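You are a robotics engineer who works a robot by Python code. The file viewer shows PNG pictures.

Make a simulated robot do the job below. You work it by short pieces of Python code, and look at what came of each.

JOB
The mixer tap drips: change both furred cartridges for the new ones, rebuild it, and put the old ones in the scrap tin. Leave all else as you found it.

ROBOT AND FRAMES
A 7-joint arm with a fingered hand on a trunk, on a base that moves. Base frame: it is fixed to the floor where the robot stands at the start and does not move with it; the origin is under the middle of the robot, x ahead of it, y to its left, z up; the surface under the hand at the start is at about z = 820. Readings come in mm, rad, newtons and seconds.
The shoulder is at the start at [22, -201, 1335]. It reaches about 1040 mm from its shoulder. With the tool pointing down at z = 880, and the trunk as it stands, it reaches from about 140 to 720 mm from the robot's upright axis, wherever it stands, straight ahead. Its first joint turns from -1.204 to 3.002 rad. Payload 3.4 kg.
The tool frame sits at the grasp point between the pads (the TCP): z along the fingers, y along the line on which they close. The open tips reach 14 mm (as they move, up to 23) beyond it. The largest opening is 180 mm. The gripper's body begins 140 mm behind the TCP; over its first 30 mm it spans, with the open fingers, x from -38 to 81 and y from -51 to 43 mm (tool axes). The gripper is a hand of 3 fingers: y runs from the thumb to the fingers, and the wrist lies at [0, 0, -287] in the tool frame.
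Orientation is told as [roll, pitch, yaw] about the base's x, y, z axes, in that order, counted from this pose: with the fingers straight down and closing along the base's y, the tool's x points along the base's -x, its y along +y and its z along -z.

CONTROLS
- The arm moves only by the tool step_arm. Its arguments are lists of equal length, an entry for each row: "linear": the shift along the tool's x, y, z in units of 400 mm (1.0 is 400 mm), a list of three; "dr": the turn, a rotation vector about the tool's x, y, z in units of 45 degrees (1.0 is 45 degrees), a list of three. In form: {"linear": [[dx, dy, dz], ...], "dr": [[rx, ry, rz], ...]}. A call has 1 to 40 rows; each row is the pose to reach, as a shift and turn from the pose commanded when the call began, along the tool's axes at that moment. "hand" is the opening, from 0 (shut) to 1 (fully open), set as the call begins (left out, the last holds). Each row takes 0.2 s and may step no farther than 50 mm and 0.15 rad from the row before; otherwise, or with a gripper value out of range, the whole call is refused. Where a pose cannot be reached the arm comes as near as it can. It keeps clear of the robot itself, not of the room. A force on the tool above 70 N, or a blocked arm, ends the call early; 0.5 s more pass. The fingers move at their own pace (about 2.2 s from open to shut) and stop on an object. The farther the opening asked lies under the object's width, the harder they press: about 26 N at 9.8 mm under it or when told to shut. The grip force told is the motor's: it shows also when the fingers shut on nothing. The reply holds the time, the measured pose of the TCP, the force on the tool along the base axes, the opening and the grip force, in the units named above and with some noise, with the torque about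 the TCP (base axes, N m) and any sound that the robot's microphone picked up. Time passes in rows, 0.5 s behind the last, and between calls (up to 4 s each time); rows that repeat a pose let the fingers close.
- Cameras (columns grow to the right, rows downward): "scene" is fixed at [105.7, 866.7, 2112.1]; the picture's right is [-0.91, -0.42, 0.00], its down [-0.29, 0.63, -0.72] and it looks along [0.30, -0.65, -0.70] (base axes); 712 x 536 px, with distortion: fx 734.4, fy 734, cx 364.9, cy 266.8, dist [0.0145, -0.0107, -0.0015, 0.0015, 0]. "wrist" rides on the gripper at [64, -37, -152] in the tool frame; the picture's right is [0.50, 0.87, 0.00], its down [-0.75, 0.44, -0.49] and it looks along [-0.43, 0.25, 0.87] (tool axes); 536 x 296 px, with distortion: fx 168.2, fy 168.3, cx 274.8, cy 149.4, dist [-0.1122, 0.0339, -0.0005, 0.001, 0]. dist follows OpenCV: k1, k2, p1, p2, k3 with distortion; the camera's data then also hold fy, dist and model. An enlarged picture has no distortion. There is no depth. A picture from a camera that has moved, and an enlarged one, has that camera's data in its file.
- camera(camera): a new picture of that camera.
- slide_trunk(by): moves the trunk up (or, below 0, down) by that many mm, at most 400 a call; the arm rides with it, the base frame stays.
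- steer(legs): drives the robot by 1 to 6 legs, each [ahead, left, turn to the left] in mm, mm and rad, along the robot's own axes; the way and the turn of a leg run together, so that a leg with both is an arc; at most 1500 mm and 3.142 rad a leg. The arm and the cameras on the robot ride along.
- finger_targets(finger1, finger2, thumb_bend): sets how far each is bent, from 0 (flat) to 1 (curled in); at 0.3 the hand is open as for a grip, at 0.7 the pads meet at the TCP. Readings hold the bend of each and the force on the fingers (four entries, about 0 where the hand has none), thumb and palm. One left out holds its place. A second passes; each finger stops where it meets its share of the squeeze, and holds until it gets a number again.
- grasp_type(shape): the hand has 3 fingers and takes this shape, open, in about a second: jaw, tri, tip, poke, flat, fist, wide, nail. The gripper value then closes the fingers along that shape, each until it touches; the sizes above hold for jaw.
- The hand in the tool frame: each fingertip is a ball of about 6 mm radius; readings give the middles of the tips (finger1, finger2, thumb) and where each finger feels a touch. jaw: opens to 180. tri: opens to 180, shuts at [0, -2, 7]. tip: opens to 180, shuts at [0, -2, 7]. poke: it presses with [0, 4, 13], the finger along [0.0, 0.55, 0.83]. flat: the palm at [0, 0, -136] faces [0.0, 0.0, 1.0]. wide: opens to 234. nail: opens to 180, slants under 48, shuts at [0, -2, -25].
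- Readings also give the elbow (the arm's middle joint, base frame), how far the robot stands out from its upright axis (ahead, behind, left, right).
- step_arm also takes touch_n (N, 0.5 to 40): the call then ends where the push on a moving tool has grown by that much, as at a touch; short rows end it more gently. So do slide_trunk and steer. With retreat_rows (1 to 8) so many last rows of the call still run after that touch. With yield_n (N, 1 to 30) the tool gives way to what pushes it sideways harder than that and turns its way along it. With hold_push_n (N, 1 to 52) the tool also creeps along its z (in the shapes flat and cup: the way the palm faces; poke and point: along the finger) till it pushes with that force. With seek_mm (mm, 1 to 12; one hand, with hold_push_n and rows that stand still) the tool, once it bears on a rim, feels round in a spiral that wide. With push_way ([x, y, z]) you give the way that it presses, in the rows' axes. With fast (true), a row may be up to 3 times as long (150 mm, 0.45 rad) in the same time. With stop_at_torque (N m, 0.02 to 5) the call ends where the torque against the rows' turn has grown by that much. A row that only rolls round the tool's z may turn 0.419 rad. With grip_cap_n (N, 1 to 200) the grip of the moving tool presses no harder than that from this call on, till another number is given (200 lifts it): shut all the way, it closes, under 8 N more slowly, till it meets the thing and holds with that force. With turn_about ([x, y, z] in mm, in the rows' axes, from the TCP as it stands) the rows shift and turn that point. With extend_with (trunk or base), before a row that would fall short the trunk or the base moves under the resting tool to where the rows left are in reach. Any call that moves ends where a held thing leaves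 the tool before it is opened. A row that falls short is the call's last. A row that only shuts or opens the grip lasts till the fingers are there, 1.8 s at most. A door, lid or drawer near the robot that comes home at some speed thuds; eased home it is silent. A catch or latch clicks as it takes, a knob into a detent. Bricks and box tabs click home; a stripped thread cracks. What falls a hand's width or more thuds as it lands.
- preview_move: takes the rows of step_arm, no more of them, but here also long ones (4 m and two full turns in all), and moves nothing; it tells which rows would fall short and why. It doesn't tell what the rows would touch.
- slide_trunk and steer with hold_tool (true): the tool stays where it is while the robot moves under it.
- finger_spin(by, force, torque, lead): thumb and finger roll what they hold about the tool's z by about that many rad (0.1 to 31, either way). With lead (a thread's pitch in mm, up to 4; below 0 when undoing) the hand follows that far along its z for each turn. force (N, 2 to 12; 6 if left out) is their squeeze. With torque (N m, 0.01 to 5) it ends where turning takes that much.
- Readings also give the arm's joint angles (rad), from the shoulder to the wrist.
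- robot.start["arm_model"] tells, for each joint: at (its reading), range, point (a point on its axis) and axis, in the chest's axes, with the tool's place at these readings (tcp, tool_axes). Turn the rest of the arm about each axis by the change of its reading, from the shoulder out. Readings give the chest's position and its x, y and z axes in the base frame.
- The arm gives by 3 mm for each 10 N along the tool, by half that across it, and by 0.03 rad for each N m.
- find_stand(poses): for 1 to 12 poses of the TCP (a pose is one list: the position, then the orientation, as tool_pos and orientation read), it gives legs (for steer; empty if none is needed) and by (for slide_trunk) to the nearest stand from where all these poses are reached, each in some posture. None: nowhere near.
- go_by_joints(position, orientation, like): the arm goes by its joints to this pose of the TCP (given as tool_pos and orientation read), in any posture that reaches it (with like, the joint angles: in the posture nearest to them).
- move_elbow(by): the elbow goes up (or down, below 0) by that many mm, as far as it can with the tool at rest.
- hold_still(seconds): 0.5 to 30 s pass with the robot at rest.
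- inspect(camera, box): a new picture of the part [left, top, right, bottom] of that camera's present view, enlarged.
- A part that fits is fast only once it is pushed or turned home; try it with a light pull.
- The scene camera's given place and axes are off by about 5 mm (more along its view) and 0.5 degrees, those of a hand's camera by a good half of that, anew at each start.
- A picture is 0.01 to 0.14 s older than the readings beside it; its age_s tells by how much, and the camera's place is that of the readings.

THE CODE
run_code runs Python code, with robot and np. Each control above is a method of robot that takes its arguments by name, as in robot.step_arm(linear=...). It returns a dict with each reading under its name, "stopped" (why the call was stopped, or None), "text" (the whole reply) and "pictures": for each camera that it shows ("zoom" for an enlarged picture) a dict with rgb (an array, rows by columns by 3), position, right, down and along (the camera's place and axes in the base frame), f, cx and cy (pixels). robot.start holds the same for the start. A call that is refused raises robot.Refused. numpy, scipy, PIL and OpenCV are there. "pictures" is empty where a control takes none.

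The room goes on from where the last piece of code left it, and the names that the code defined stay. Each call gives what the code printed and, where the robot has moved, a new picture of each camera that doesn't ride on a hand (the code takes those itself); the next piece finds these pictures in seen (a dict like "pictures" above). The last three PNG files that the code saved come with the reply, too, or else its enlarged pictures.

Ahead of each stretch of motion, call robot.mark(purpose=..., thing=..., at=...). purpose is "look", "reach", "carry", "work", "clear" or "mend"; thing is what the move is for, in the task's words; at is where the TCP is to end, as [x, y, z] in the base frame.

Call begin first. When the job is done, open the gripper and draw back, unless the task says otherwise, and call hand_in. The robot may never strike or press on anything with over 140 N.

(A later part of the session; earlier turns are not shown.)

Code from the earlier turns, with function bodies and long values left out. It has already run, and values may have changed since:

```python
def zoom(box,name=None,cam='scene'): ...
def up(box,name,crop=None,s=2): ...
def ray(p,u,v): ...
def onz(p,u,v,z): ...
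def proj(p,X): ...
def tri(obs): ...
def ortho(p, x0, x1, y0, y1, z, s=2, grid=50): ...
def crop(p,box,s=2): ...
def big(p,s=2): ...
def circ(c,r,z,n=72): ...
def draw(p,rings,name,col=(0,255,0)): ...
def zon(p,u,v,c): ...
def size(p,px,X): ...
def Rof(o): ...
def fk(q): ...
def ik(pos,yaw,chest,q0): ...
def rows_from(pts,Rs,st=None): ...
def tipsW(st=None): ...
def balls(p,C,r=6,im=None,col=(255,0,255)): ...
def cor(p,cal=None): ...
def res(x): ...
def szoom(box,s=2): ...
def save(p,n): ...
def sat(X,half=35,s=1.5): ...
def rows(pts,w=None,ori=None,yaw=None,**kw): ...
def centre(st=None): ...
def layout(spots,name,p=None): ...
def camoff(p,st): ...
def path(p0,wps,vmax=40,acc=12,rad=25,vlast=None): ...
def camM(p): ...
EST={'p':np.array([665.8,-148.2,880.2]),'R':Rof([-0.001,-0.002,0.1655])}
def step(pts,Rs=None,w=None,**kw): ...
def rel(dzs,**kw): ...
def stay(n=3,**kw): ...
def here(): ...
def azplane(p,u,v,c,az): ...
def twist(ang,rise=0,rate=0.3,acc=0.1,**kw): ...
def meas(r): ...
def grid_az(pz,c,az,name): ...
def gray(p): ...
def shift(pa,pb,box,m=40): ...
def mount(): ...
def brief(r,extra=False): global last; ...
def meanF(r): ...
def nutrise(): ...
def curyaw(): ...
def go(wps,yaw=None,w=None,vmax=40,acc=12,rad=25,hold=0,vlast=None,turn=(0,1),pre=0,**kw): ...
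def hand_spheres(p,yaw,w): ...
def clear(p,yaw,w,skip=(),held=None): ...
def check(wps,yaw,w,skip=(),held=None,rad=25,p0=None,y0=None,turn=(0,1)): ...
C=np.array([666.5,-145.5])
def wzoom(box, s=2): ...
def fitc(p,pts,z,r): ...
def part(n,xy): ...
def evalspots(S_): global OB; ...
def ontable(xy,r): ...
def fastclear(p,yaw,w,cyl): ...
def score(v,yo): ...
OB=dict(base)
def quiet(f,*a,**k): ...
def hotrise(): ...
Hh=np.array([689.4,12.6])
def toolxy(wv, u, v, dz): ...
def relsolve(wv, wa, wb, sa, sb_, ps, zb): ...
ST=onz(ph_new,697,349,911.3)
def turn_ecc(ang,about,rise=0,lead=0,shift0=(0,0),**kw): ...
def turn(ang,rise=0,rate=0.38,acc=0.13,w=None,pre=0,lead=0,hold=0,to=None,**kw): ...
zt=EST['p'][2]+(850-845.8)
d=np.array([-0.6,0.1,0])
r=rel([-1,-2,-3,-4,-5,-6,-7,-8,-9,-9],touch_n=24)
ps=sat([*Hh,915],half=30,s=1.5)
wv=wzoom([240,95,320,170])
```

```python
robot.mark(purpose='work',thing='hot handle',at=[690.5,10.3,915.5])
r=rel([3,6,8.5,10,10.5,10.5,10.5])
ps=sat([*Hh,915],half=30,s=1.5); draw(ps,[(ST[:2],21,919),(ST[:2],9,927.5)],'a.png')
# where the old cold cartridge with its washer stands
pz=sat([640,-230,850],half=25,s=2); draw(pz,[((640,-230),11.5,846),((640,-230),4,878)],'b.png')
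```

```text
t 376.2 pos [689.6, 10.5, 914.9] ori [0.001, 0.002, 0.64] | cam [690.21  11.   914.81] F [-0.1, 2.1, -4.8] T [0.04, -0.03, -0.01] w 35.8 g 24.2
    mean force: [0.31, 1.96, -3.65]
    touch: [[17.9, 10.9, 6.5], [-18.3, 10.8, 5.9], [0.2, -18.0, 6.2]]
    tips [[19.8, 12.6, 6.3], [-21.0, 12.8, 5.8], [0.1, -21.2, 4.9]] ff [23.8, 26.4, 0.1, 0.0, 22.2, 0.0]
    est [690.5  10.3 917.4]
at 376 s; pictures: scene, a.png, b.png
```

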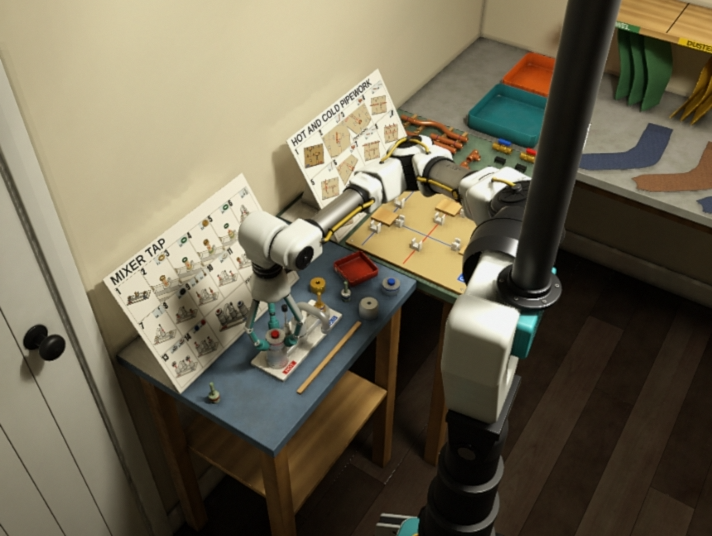

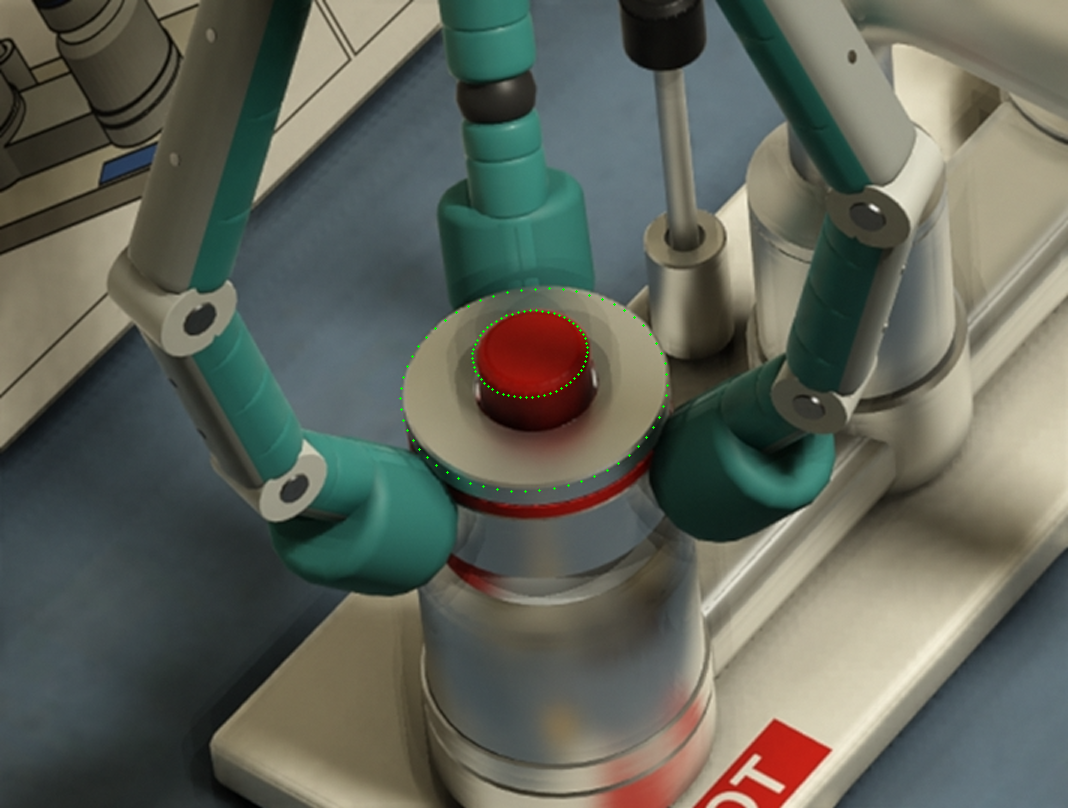

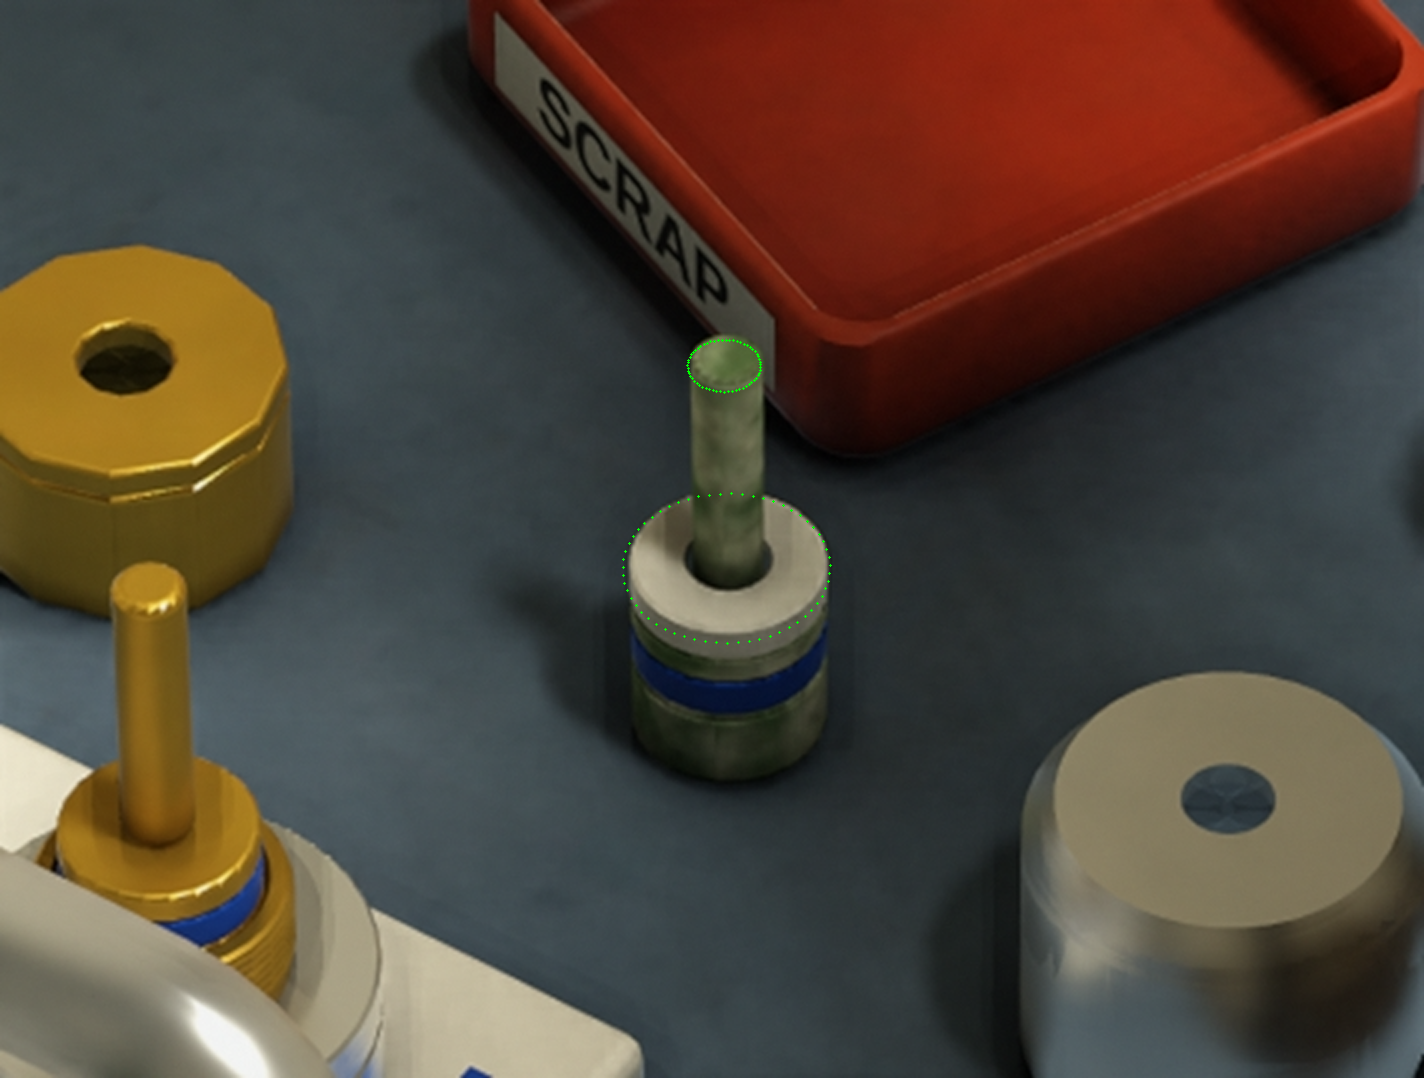

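```python
OB['hot']=[(*Hh,24,855),(*Hh,22.5,889),(*Hh,21.5,919.5),(*Hh,9,928)]
OC=np.array([640.0,-230.0])
print(onz(pz,728.5,562,846), onz(pz,726,362,878))
for yd in (56.7,66.7,71.7,76.7,86.7):
    print(yd, clear([*OC,852.3],np.radians(yd),32,skip=('c_old',)), clear([*C,882.5],np.radians(yd),34,skip=('cold',)), clear([715,-232,842],np.radians(yd),44,skip=('c_nut',)))
yw=np.radians(71.7)
check([[*here(),995],[655,-150,995],[*OC,940],[*OC,852.3]],yw,54,rad=[35,50,30],skip=('c_old',),turn=(0.15,0.75))
check([[*here(),995],[655,-150,995],[*OC,940],[*OC,852.3]],yw,32,rad=[35,50,30],skip=('c_old','hot'),turn=(0.15,0.75))
```

```text
[ 640.13937675 -230.81377336  846.        ] [ 640.02596902 -230.49080525  878.        ]
56.7 [(14.2, 'plate'), (15.6, 'c_shroud'), (17.0, 'cold')] [(3.5, 'spout'), (8.8, 'spoutbase'), (28.7, 'rod')] [(1.8, 'plate'), (18.8, 'c_old'), (19.0, 'tin')]
66.7 [(13.9, 'c_nut'), (14.8, 'plate'), (20.6, 'cold')] [(4.2, 'spout'), (11.3, 'spoutbase'), (32.4, 'plate')] [(-1.1, 'plate'), (15.7, 'tin'), (18.9, 'board')]
71.7 [(12.1, 'c_nut'), (15.4, 'plate'), (21.9, 'tin')] [(5.4, 'spout'), (13.4, 'spoutbase'), (32.1, 'plate')] [(-1.2, 'plate'), (14.6, 'tin'), (18.0, 'board')]
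76.7 [(10.7, 'c_nut'), (16.2, 'plate'), (19.4, 'tin')] [(6.9, 'spout'), (15.7, 'spoutbase'), (32.1, 'plate')] [(-0.5, 'plate'), (13.7, 'tin'), (17.6, 'board')]
86.7 [(9.3, 'c_nut'), (14.3, 'tin'), (18.4, 'plate')] [(12.1, 'spout'), (21.1, 'spoutbase'), (32.0, 'plate')] [(1.7, 'plate'), (13.0, 'tin'), (15.4, 'cold')]
check [(3.4, 'hot', [690.0, 10.0, 919.0]), (4.5, 'c_nut', [640.0, -230.0, 852.0]), (7.6, 'plate', [640.0, -230.0, 852.0]), (16.1, 'cold', [640.0, -230.0, 854.0])]
check [(12.1, 'c_nut', [640.0, -230.0, 852.0]), (15.4, 'plate', [640.0, -230.0, 852.0]), (17.1, 'spout', [676.0, -54.0, 995.0]), (21.9, 'tin', [640.0, -230.0, 852.0])]
at 376 s; pictures: none, as the robot has not moved
```

```python
OC=np.array([640.1,-230.6]); OB['c_old']=part('old',OC)
robot.mark(purpose='clear',thing='hot handle',at=[690,10.5,916])
r=rel([[0,1.0,-1.5],[0,1.0,-1.5]],w=54)
YAW=np.radians(76.7)
wp=[[*here(),998],[655,-150,998],[*OC,950],[*OC,900]]
check(wp,YAW,54,rad=[35,50,25],turn=(0.15,0.85))
robot.mark(purpose='reach',thing='cold washer',at=[*OC,852.3])
r=go(wp,rad=[35,50,25],turn=(0.15,0.85))
wv=wzoom([240,70,320,160]); draw(wv,[(OC,11,846),(OC,4,878)],'b.png')
ps=sat([*Hh,905],half=30,s=1.5); draw(ps,[(ST[:2],21,919),(ST[:2],9,927.5)],'a.png')
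```

```text
t 377.3 pos [689.9, 11.1, 913.7] ori [0.001, 0.002, 0.64] | cam [691.33   9.72 915.16] F [0.1, 0.1, -0.4] T [-0.02, 0.03, 0.0] w 55.0 g 0.0
    tips [[29.1, 17.0, 7.6], [-30.6, 16.7, 7.5], [0.5, -32.6, 7.5]] ff [0.1, 0.0, 0.0, 0.1, 0.1, 0.0]
    est [690.5  11.  915.4]
check [(4.0, 'hot', [691.0, 11.0, 917.0]), (20.1, 'spout', [677.0, -50.0, 998.0]), (24.6, 'rod', [691.0, 11.0, 917.0]), (26.1, 'c_old', [640.0, -231.0, 900.0])]
t 380.8 pos [640.3, -230.1, 900.2] ori [0.001, 0.002, 1.337] | cam [ 640.89 -231.18  899.71] F [-0.3, -0.3, 0.7] T [-0.01, 0.0, -0.01] w 56.5 g 0.1
    tips [[29.1, 17.0, 7.6], [-28.9, 16.4, 6.8], [-0.9, -32.7, 7.3]] ff [0.1, 0.0, 0.0, 0.0, 0.0, 0.0]
    est [ 640.3 -230.6  900. ]
at 381 s; pictures: scene, b.png, a.png
```

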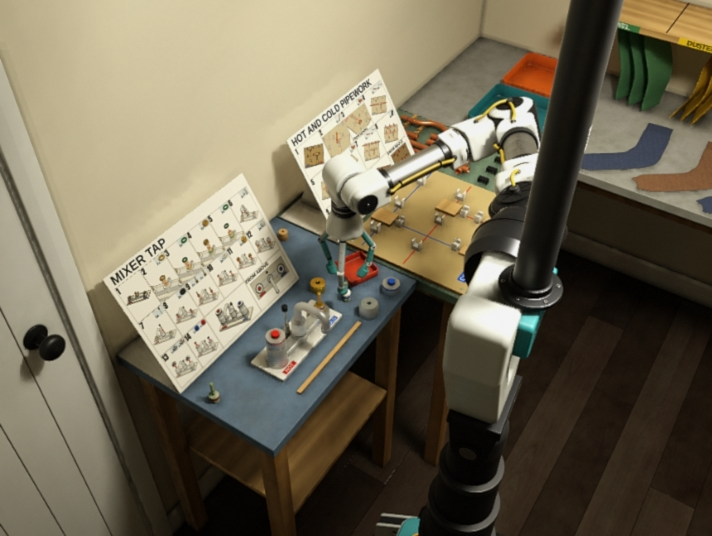

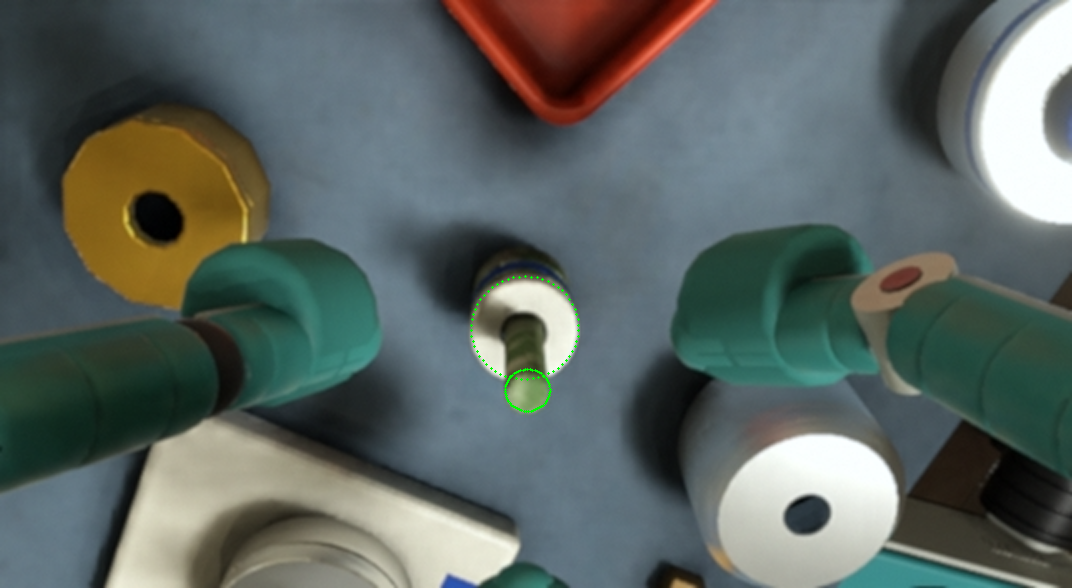

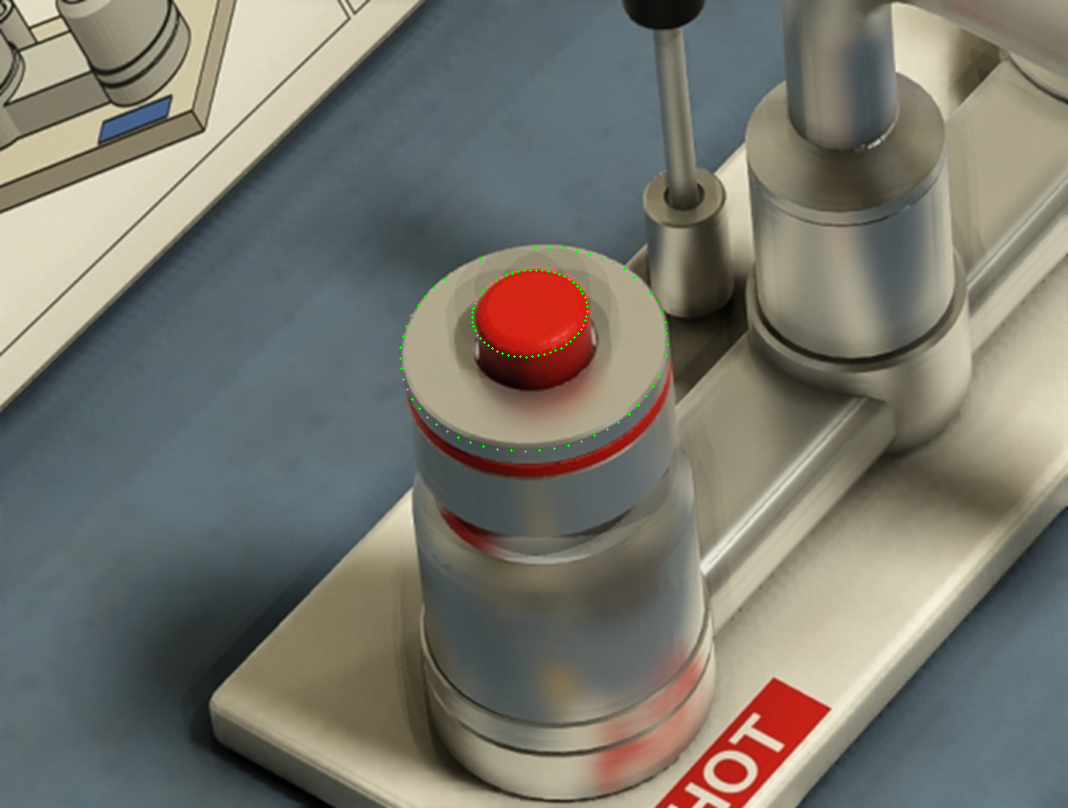

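```python
r=go([[*OC,852.0]],w=32,vmax=16,acc=6,hold=1)
wv=wzoom([240,95,320,170]); draw(wv,[(OC,11,846),(OC,4,878)],'b.png')
ps=sat([*OC,850],half=22,s=2); draw(ps,[(OC,11,846)],'a.png')
print(centre())
```

```text
t 382.4 pos [641.0, -230.5, 853.0] ori [0.001, 0.002, 1.337] | cam [ 640.79 -230.34  852.91] F [0.9, 0.0, -0.4] T [0.0, -0.01, 0.02] w 31.8 g 0.0
    tips [[19.4, 11.0, 7.2], [-19.3, 9.9, 6.8], [0.1, -22.1, 7.6]] ff [0.1, 0.0, 0.0, 0.0, 0.1, 0.0]
    est [ 640.4 -230.5  852.3]
(array([ 640.98, -230.87]), 32.1, 845.8)
at 382 s; pictures: scene, b.png, a.png
```

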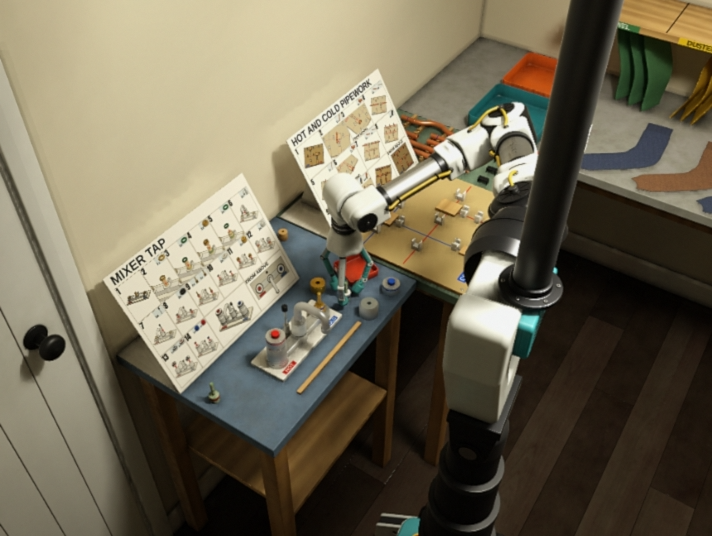

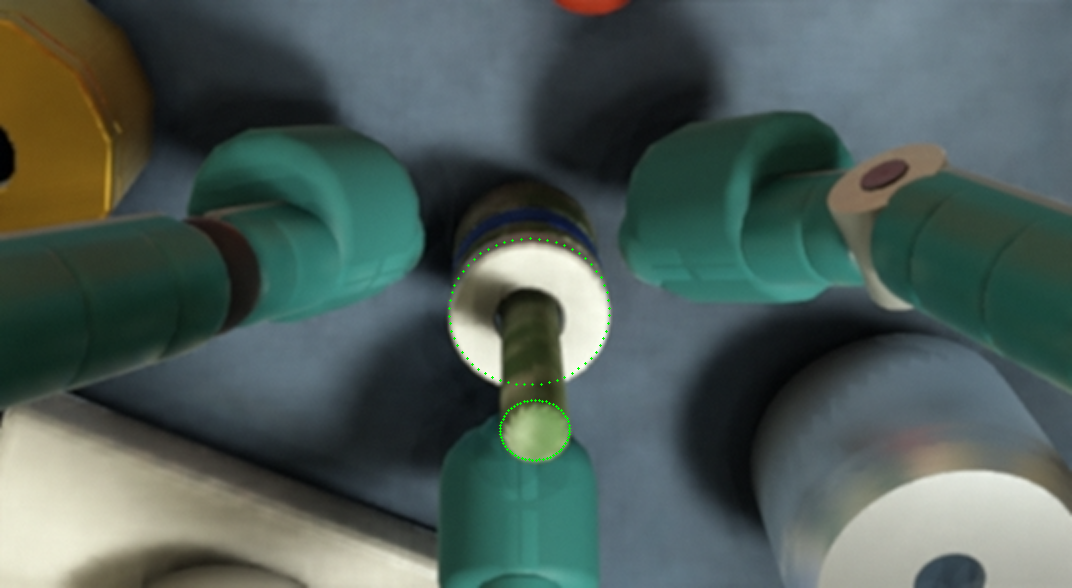

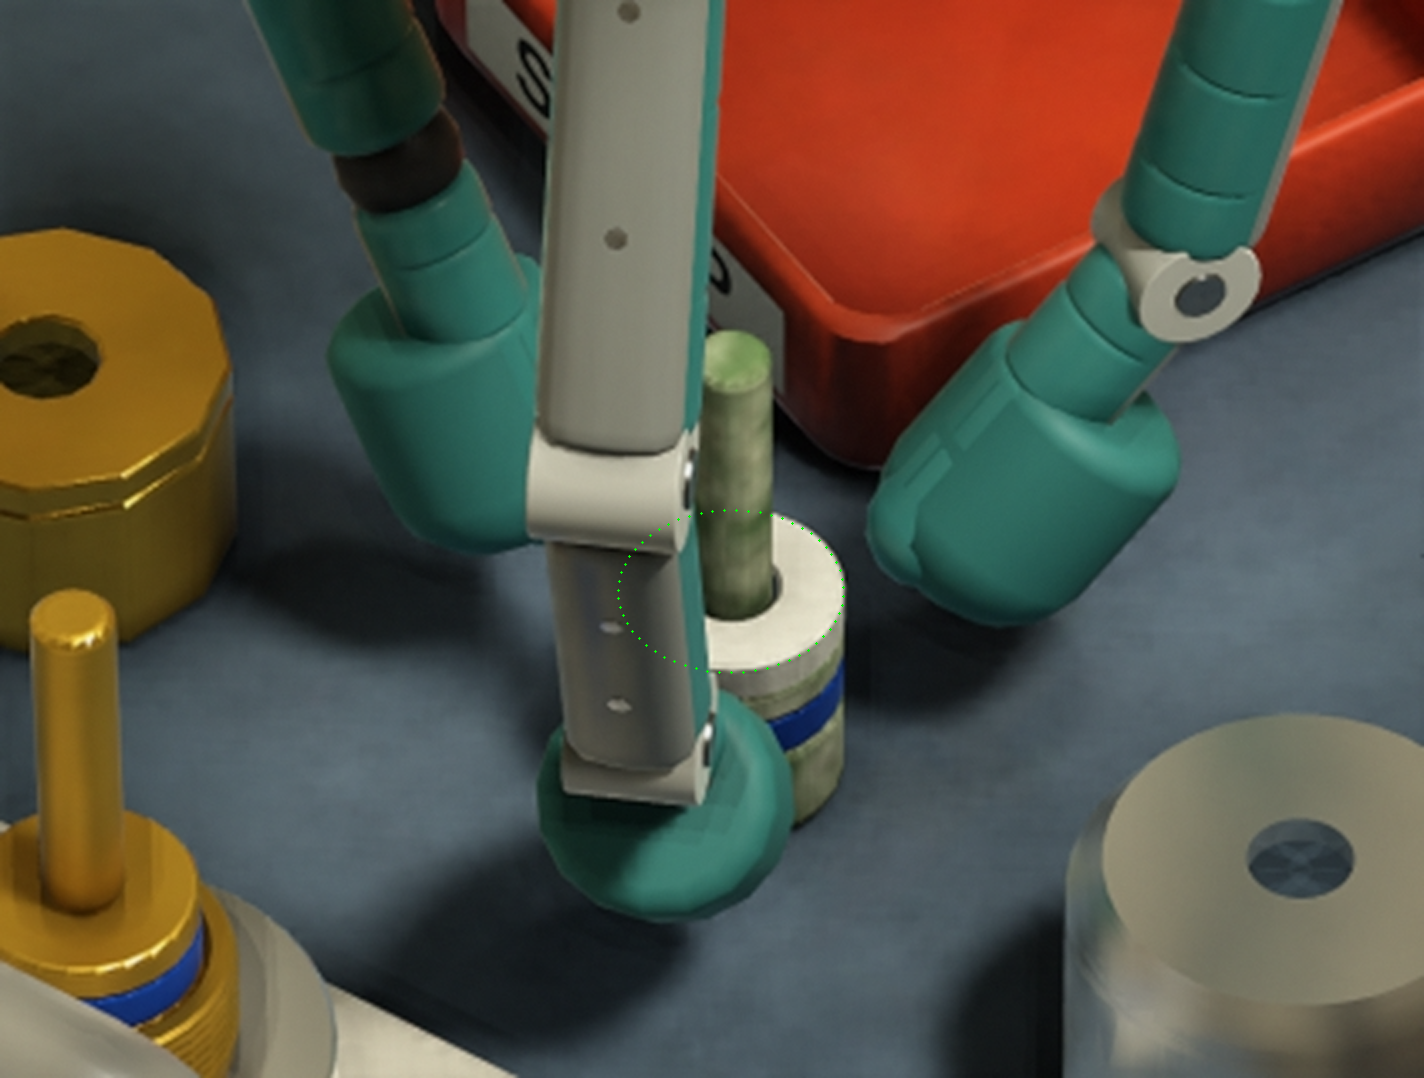

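```python
r=rel([-0.4]*4,w=0,grip_cap_n=3.5)
print(centre())
robot.mark(purpose='carry',thing='cold washer',at=[*C,882.5])
if 15<r['width']<25:
    r=rel([1.5,4,7,7])
wv=wzoom([240,95,320,170]); draw(wv,[(OC,11,853),(OC,4,878)],'b.png')
ps=sat([*OC,850],half=22,s=2); draw(ps,[(OC,4,878)],'a.png')
```

```text
t 384.0 pos [639.7, -229.5, 850.7] ori [-0.001, 0.001, 1.337] | cam [ 638.92 -229.56  851.11] F [1.1, 0.6, -0.2] T [0.01, 0.03, 0.0] w 17.5 g 3.6
    mean force: [0.01, -0.35, -0.03]
    touch: [[10.3, 6.0, 7.3], [-9.3, 5.5, 6.7], [0.2, -10.4, 6.4]]
    tips [[13.6, 8.1, 6.9], [-12.9, 8.1, 7.4], [0.3, -14.5, 6.7]] ff [3.4, 3.5, 0.0, 0.1, 3.4, 0.0]
    est [ 640.  -230.2  851.6]
(array([ 638.96, -229.69]), 18.4, 843.7)
t 385.1 pos [639.7, -230.3, 858.3] ori [-0.001, 0.001, 1.337] | cam [ 641.31 -229.88  858.16] F [0.1, 0.6, 0.3] T [0.0, 0.0, 0.01] w 17.5 g 4.1
    touch: [[9.8, 6.3, 7.0], [-8.2, 5.4, 7.4], [-0.3, -9.8, 6.8]]
    tips [[13.6, 8.1, 6.9], [-12.9, 8.1, 7.4], [0.3, -14.5, 6.7]] ff [3.5, 3.4, 0.0, 0.0, 3.2, 0.1]
    est [ 640.2 -230.2  858.5]
at 385 s; pictures: scene, b.png, a.png
```

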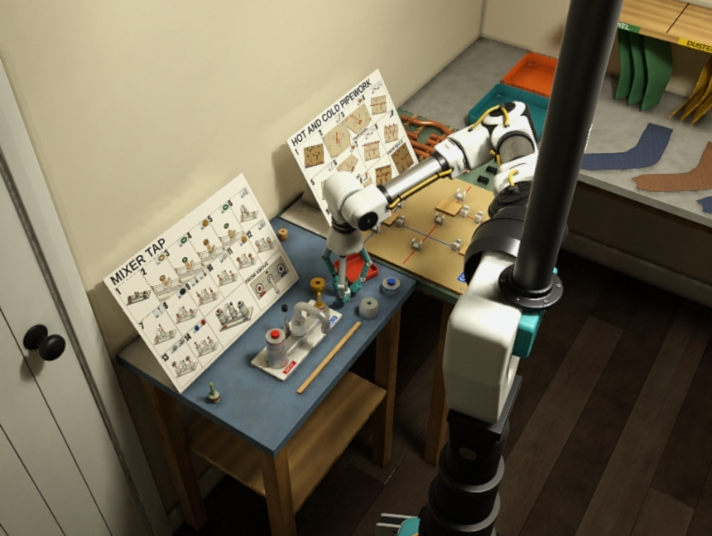

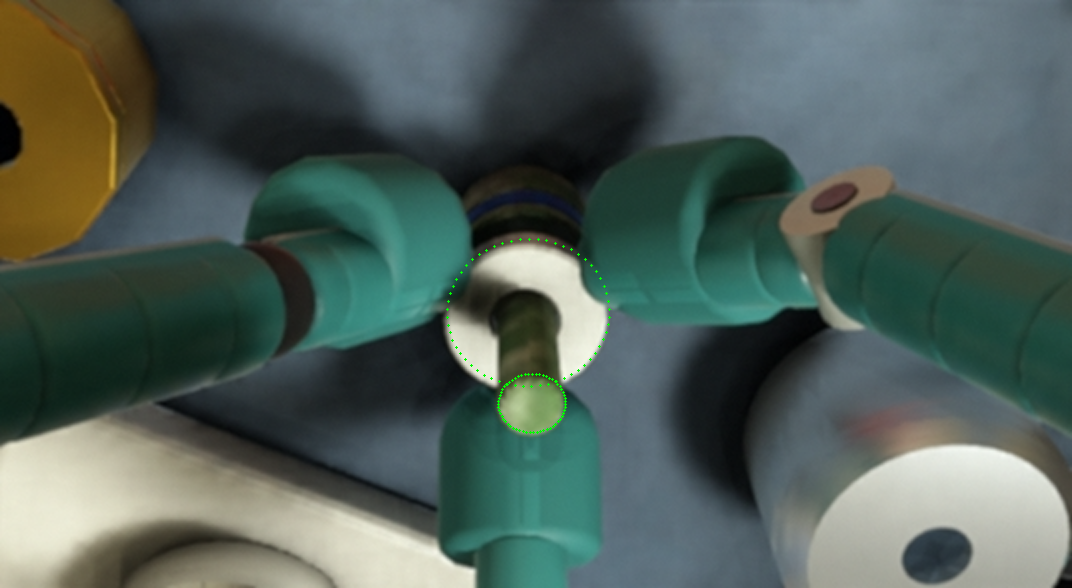

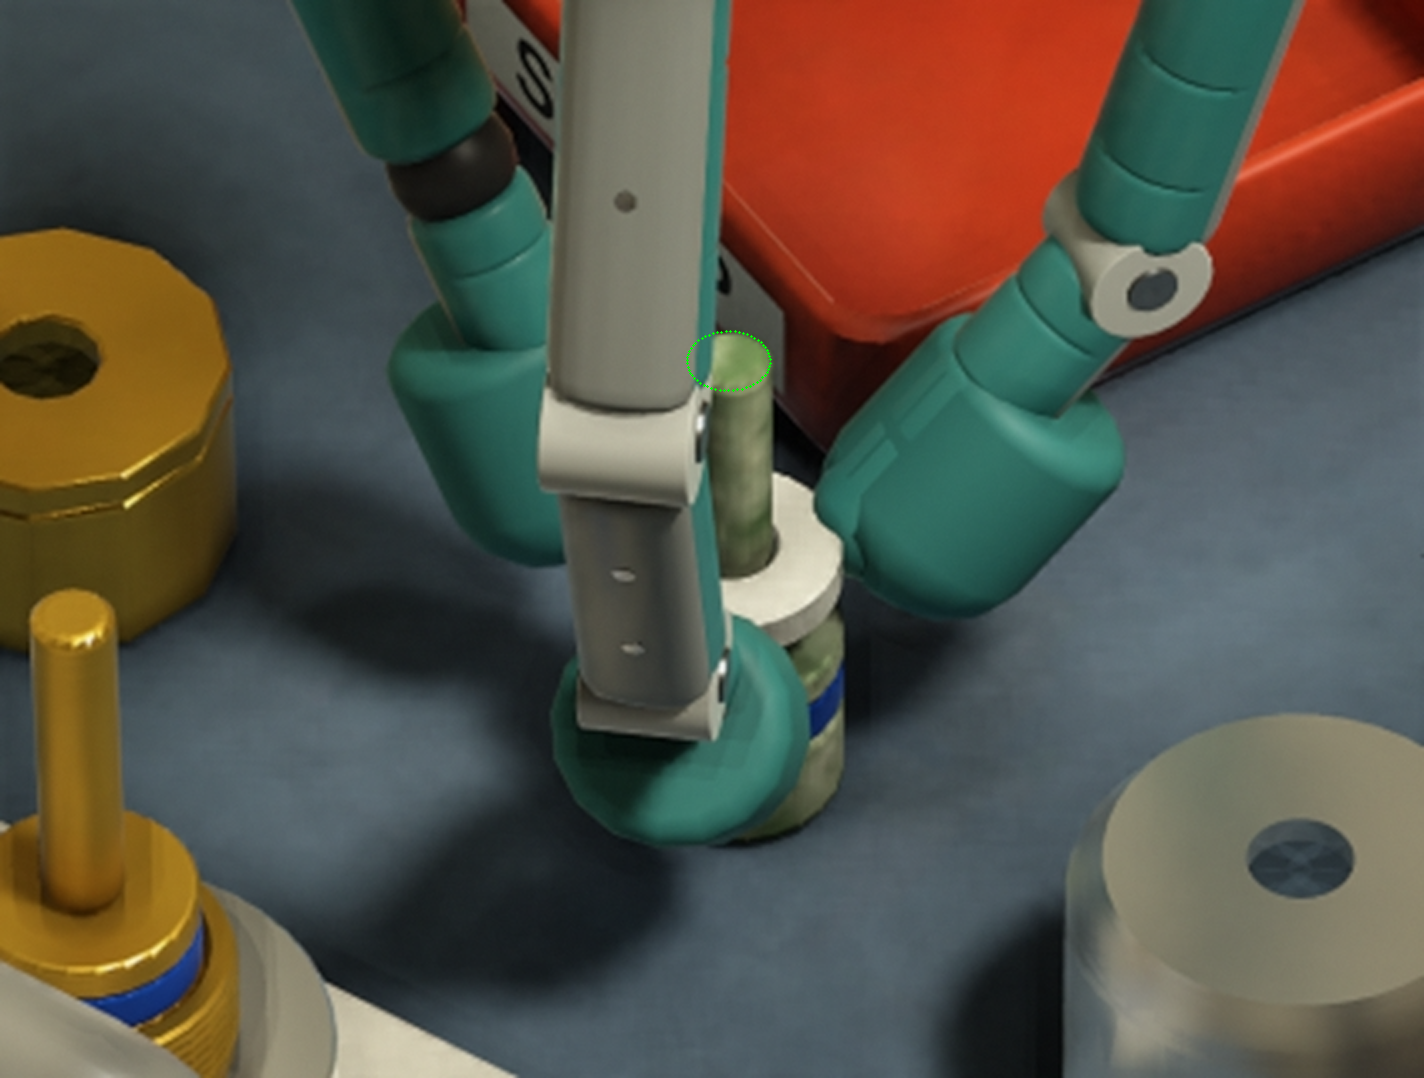

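```python
CT=onz(ps,73,618,911.3); print('cold stem top',CT)
off=toolxy(wv,526,314,-5.6); print('off',off)
YAW=np.radians(106.7)
tgt=CT[:2]-(Rof([0,0,YAW])@off)[:2]; print(tgt)
print(clear([*C,882.5],YAW,34,skip=('cold',)))
wp=[[*here(),938],[*tgt,938],[*tgt,925.5]]
check(wp,YAW,18,rad=[28,10],skip=('c_old',),turn=(0.4,0.95))
pts=path(EST['p'],wp,14,4,[28,10]); print(np.round(pts[:8],1))
r=go(wp,rad=[28,10],vmax=14,acc=4,turn=(0.35,0.95),hold=1)
wv=wzoom([240,95,320,170]); save(wv,'b.png')
ps=sat([*C,905],half=22,s=2); save(ps,'a.png')
```

```text
cold stem top [ 666.10384643 -145.12032613  911.3       ]
off [ 0.37509845 -0.08043574  5.6       ]
[ 665.91901478 -144.78416246]
[(26.6, 'spout'), (32.0, 'plate'), (34.0, 'spoutbase')]
check [(6.1, 'cold', [666.0, -145.0, 926.0]), (19.9, 'c_nut', [640.0, -230.0, 860.0]), (20.9, 'tin', [640.0, -230.0, 860.0]), (26.2, 'plate', [640.0, -230.0, 860.0])]
[[ 640.2 -230.2  860.4]
 [ 640.2 -230.2  866.1]
 [ 640.2 -230.2  875.6]
 [ 640.2 -230.2  888.6]
 [ 640.2 -230.2  902.2]
 [ 640.3 -229.8  915.9]
 [ 641.3 -226.4  927. ]
 [ 643.4 -219.6  934.1]]
t 388.9 pos [665.5, -143.8, 926.9] ori [-0.001, -0.006, 1.864] | cam [ 665.17 -144.87  925.42] F [-1.0, -0.1, -0.5] T [-0.02, -0.04, 0.01] w 17.6 g 3.2
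    touch: [[9.5, 6.1, 6.9], [-8.8, 4.8, 6.9], [0.2, -10.1, 7.3]]
    tips [[13.6, 8.1, 6.9], [-12.9, 8.1, 7.4], [-0.8, -14.2, 7.5]] ff [3.1, 3.1, 0.1, 0.0, 3.4, 0.1]
    est [ 665.7 -144.6  925.7]
at 389 s; pictures: scene, b.png, a.png
```

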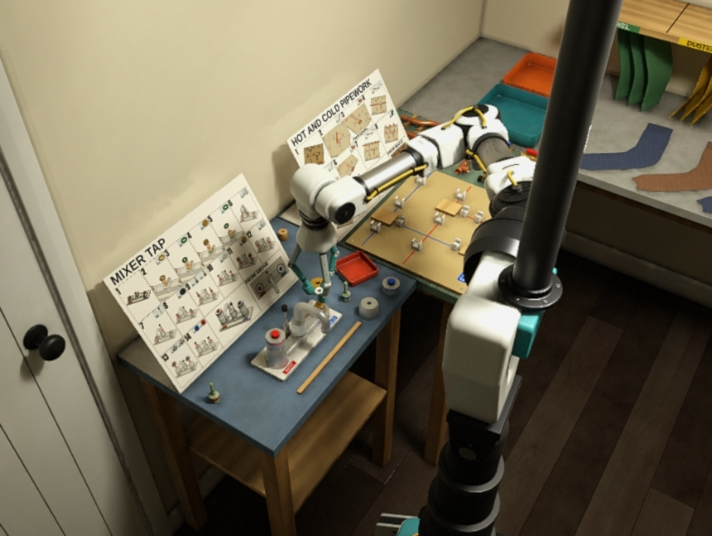

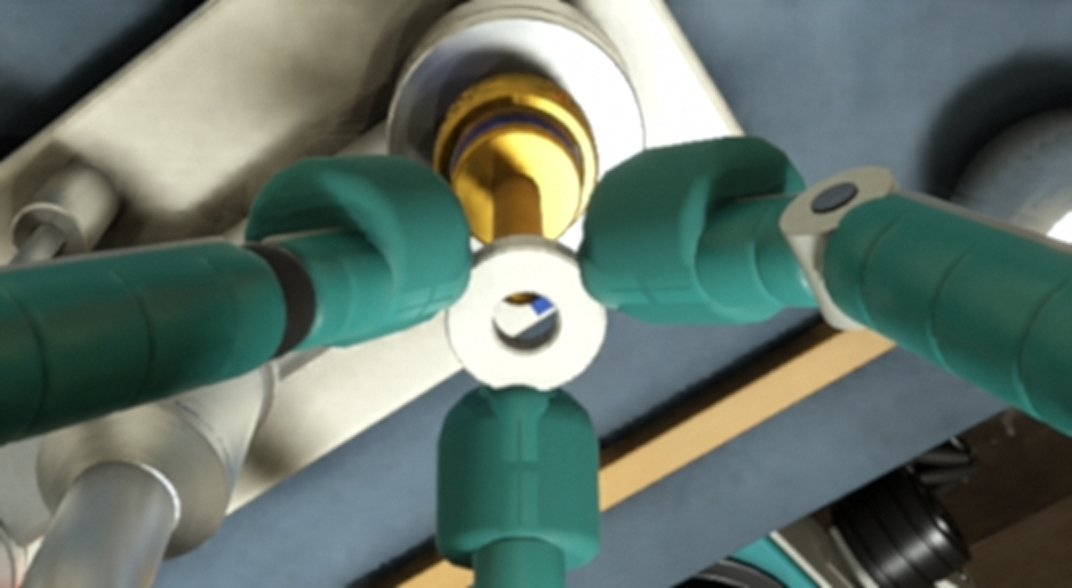

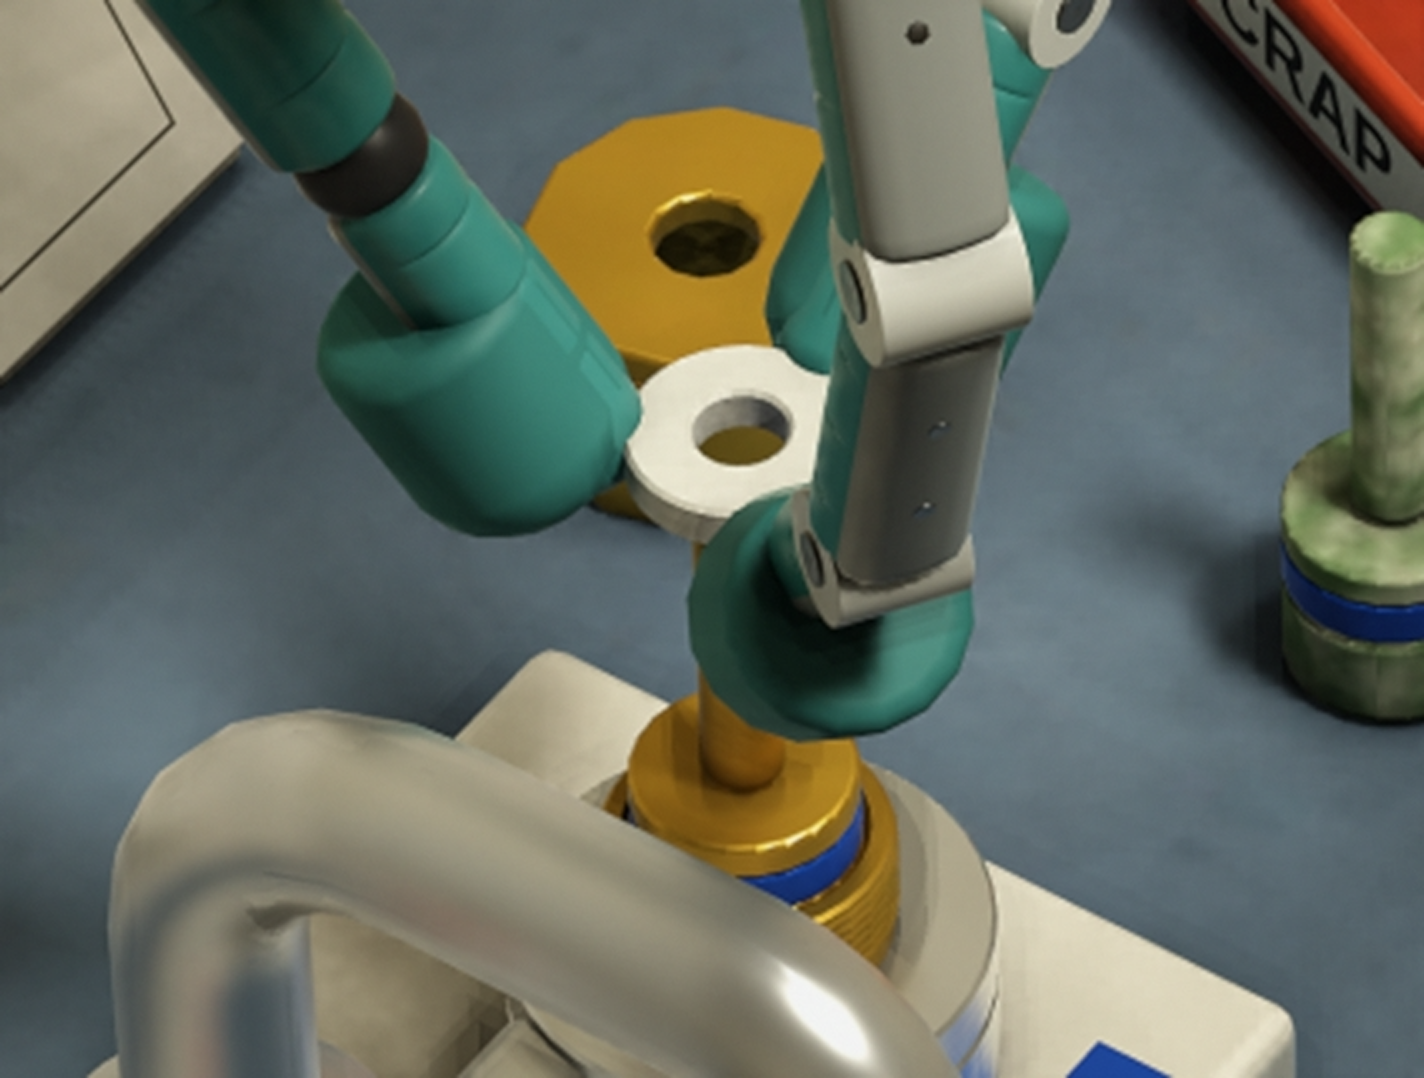

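```python
d=relsolve(wv,(526,320),(520,279),(742,429),CT,ps,911.3)
print(onz(ps,742,429,EST['p'][2]-5.6), onz(wv,526,320,EST['p'][2]-5.6), onz(wv,520,279,911.3), onz(wv,516,186,875.3))
draw(wv,[(CT[:2],4,911.3),(CT[:2],4,875.3),(C,11,875.3)],'b.png')
```

```text
held [ 664.5 -144.6  921.5] [0.0, 0.0] cam shift [-1.  -0.1  0. ] -> move [  1.6  -0.5 -10.2]
[ 665.19728577 -145.72375992  920.131     ] [ 664.96061291 -144.10749114  920.131     ] [ 667.09322882 -145.06581311  911.3       ] [ 668.00197974 -145.45278001  875.3       ]
at 389 s; pictures: b.png
```

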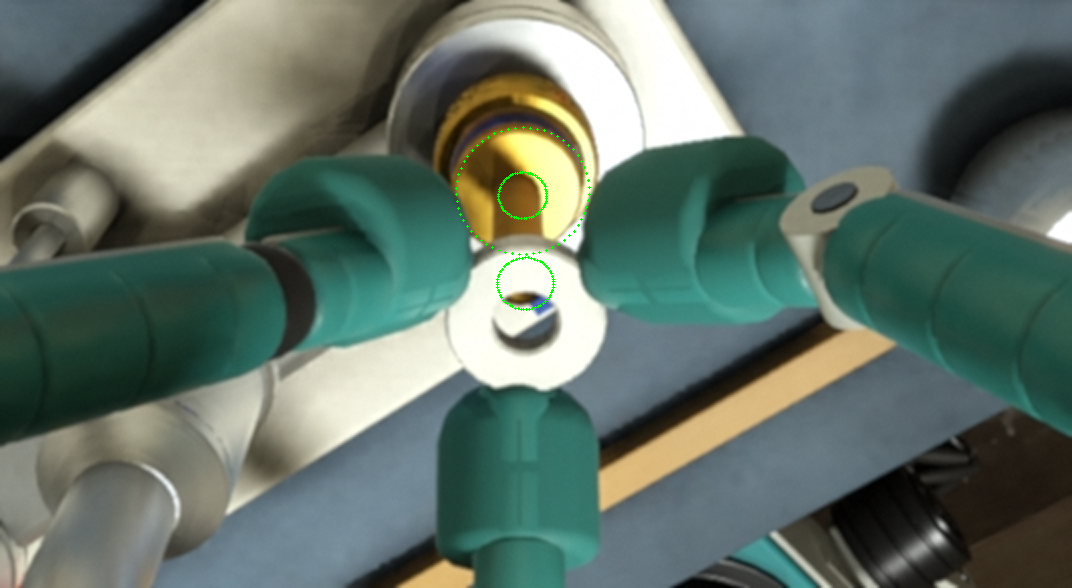

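```python
r=rel([[0.7,-0.2,-1.5],[1.4,-0.4,-3.3],[1.4,-0.4,-4.5],[1.4,-0.4,-4.5]])
wv=wzoom([260,115,300,160],s=1.5); save(wv,'b.png')
ps=sat([*C,905],half=22,s=2); draw(ps,[(CT[:2],4,911.3)],'a.png')
```

```text
t 389.7 pos [666.8, -143.7, 921.6] ori [-0.001, -0.004, 1.864] | cam [ 667.5  -143.91  921.19] F [-0.6, 0.0, -0.6] T [-0.04, 0.0, -0.01] w 17.6 g 3.4
    touch: [[10.1, 6.7, 7.1], [-9.5, 4.6, 6.9], [-0.2, -10.1, 7.1]]
    tips [[13.6, 8.1, 6.9], [-12.9, 8.1, 7.4], [-0.8, -14.2, 7.5]] ff [3.1, 3.1, 0.1, 0.1, 3.3, 0.1]
    est [ 667.1 -144.6  921.3]
at 390 s; pictures: scene, b.png, a.png
```

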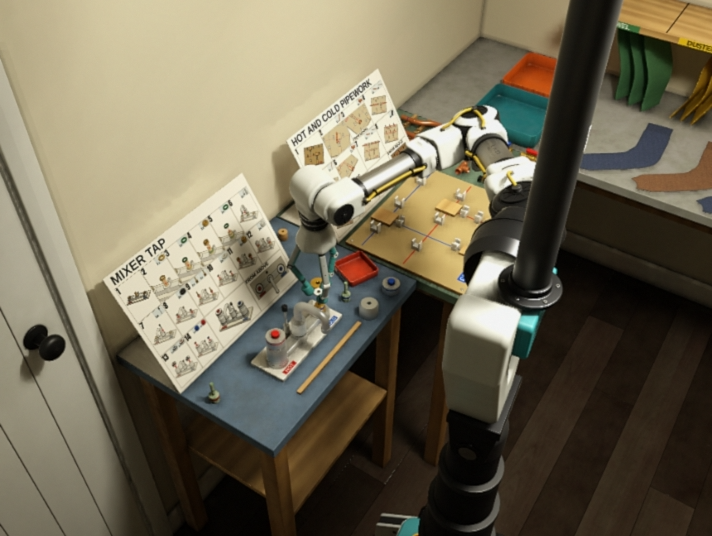

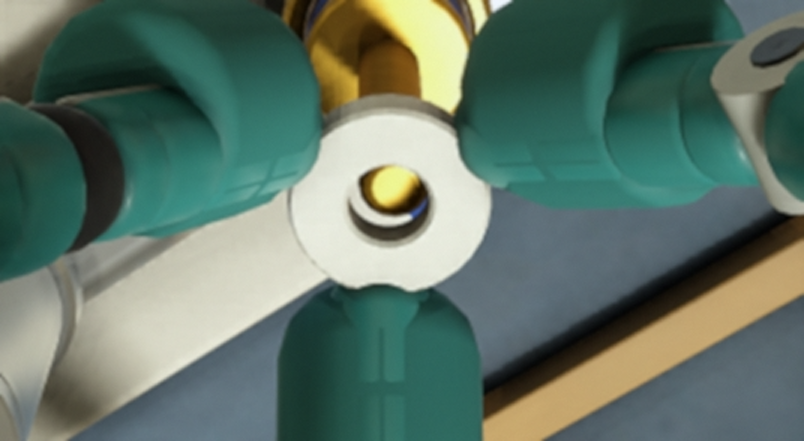

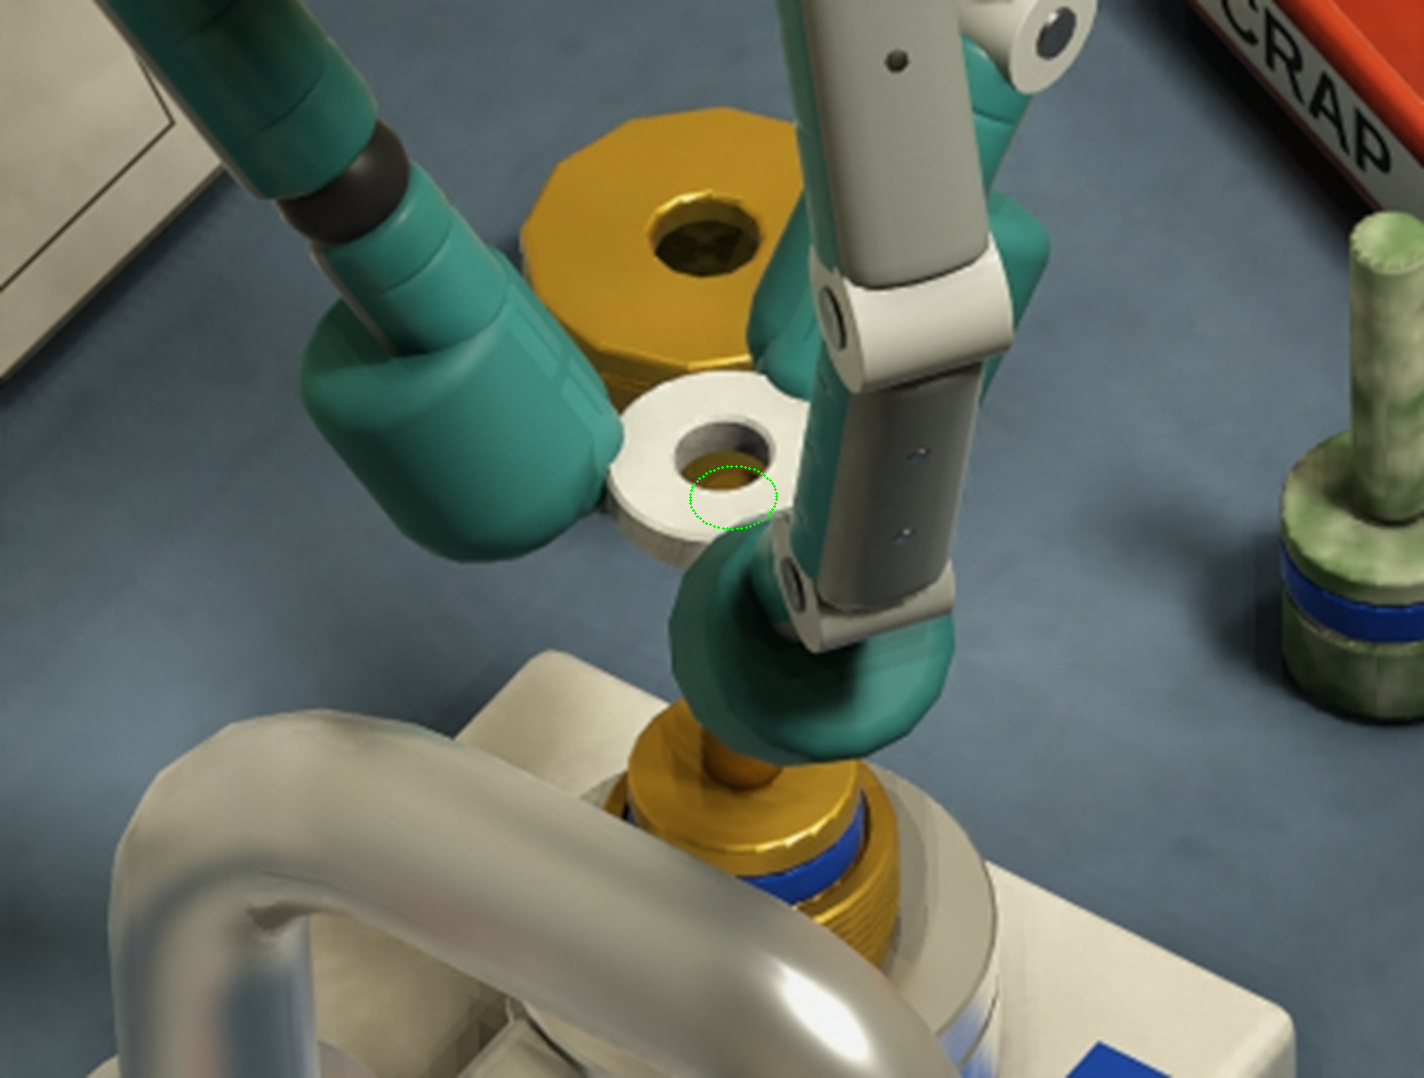

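```python
d=relsolve(wv,(389.5,205),(392,184),(725,455),CT,ps,911.3)
dd=np.clip(d[:2]*0.8,-0.8,0.8); print(dd)
endxy=dd+0.7*(np.array(C)-CT[:2])
zs=[0.7,2,3.5,5,7,10,14,18,22,26,30,33,35,36.3]
pts=[[*(dd+(endxy-dd)*np.clip((z-7)/29,0,1)),-z] for z in zs]
r=rel(pts,touch_n=2.5)
wv=wzoom([240,95,320,170]); save(wv,'b.png')
ps=sat([*C,890],half=22,s=2); draw(ps,[(C,11,879.4)],'a.png')
```

```text
held [ 666.5 -144.9  916.9] [0.1, 0.1] cam shift [-0.4 -1.   0. ] -> move [-0.4 -0.2 -5.6]
[-0.31692286 -0.1762609 ]
t 393.0 pos [667.7, -145.7, 885.3] ori [-0.001, -0.004, 1.864] | cam [ 666.71 -144.06  886.29] F [0.3, -0.5, 0.6] T [0.0, 0.01, 0.02] w 17.6 g 3.0
    touch: [[9.7, 6.4, 6.9], [-10.0, 5.2, 6.4], [-0.2, -10.1, 6.9]]
    tips [[13.6, 8.1, 6.9], [-12.9, 8.1, 7.4], [-0.8, -14.2, 7.5]] ff [3.2, 3.1, 0.1, 0.1, 3.2, 0.1]
    est [ 667.1 -145.   885.3]
at 393 s; pictures: scene, b.png, a.png
```

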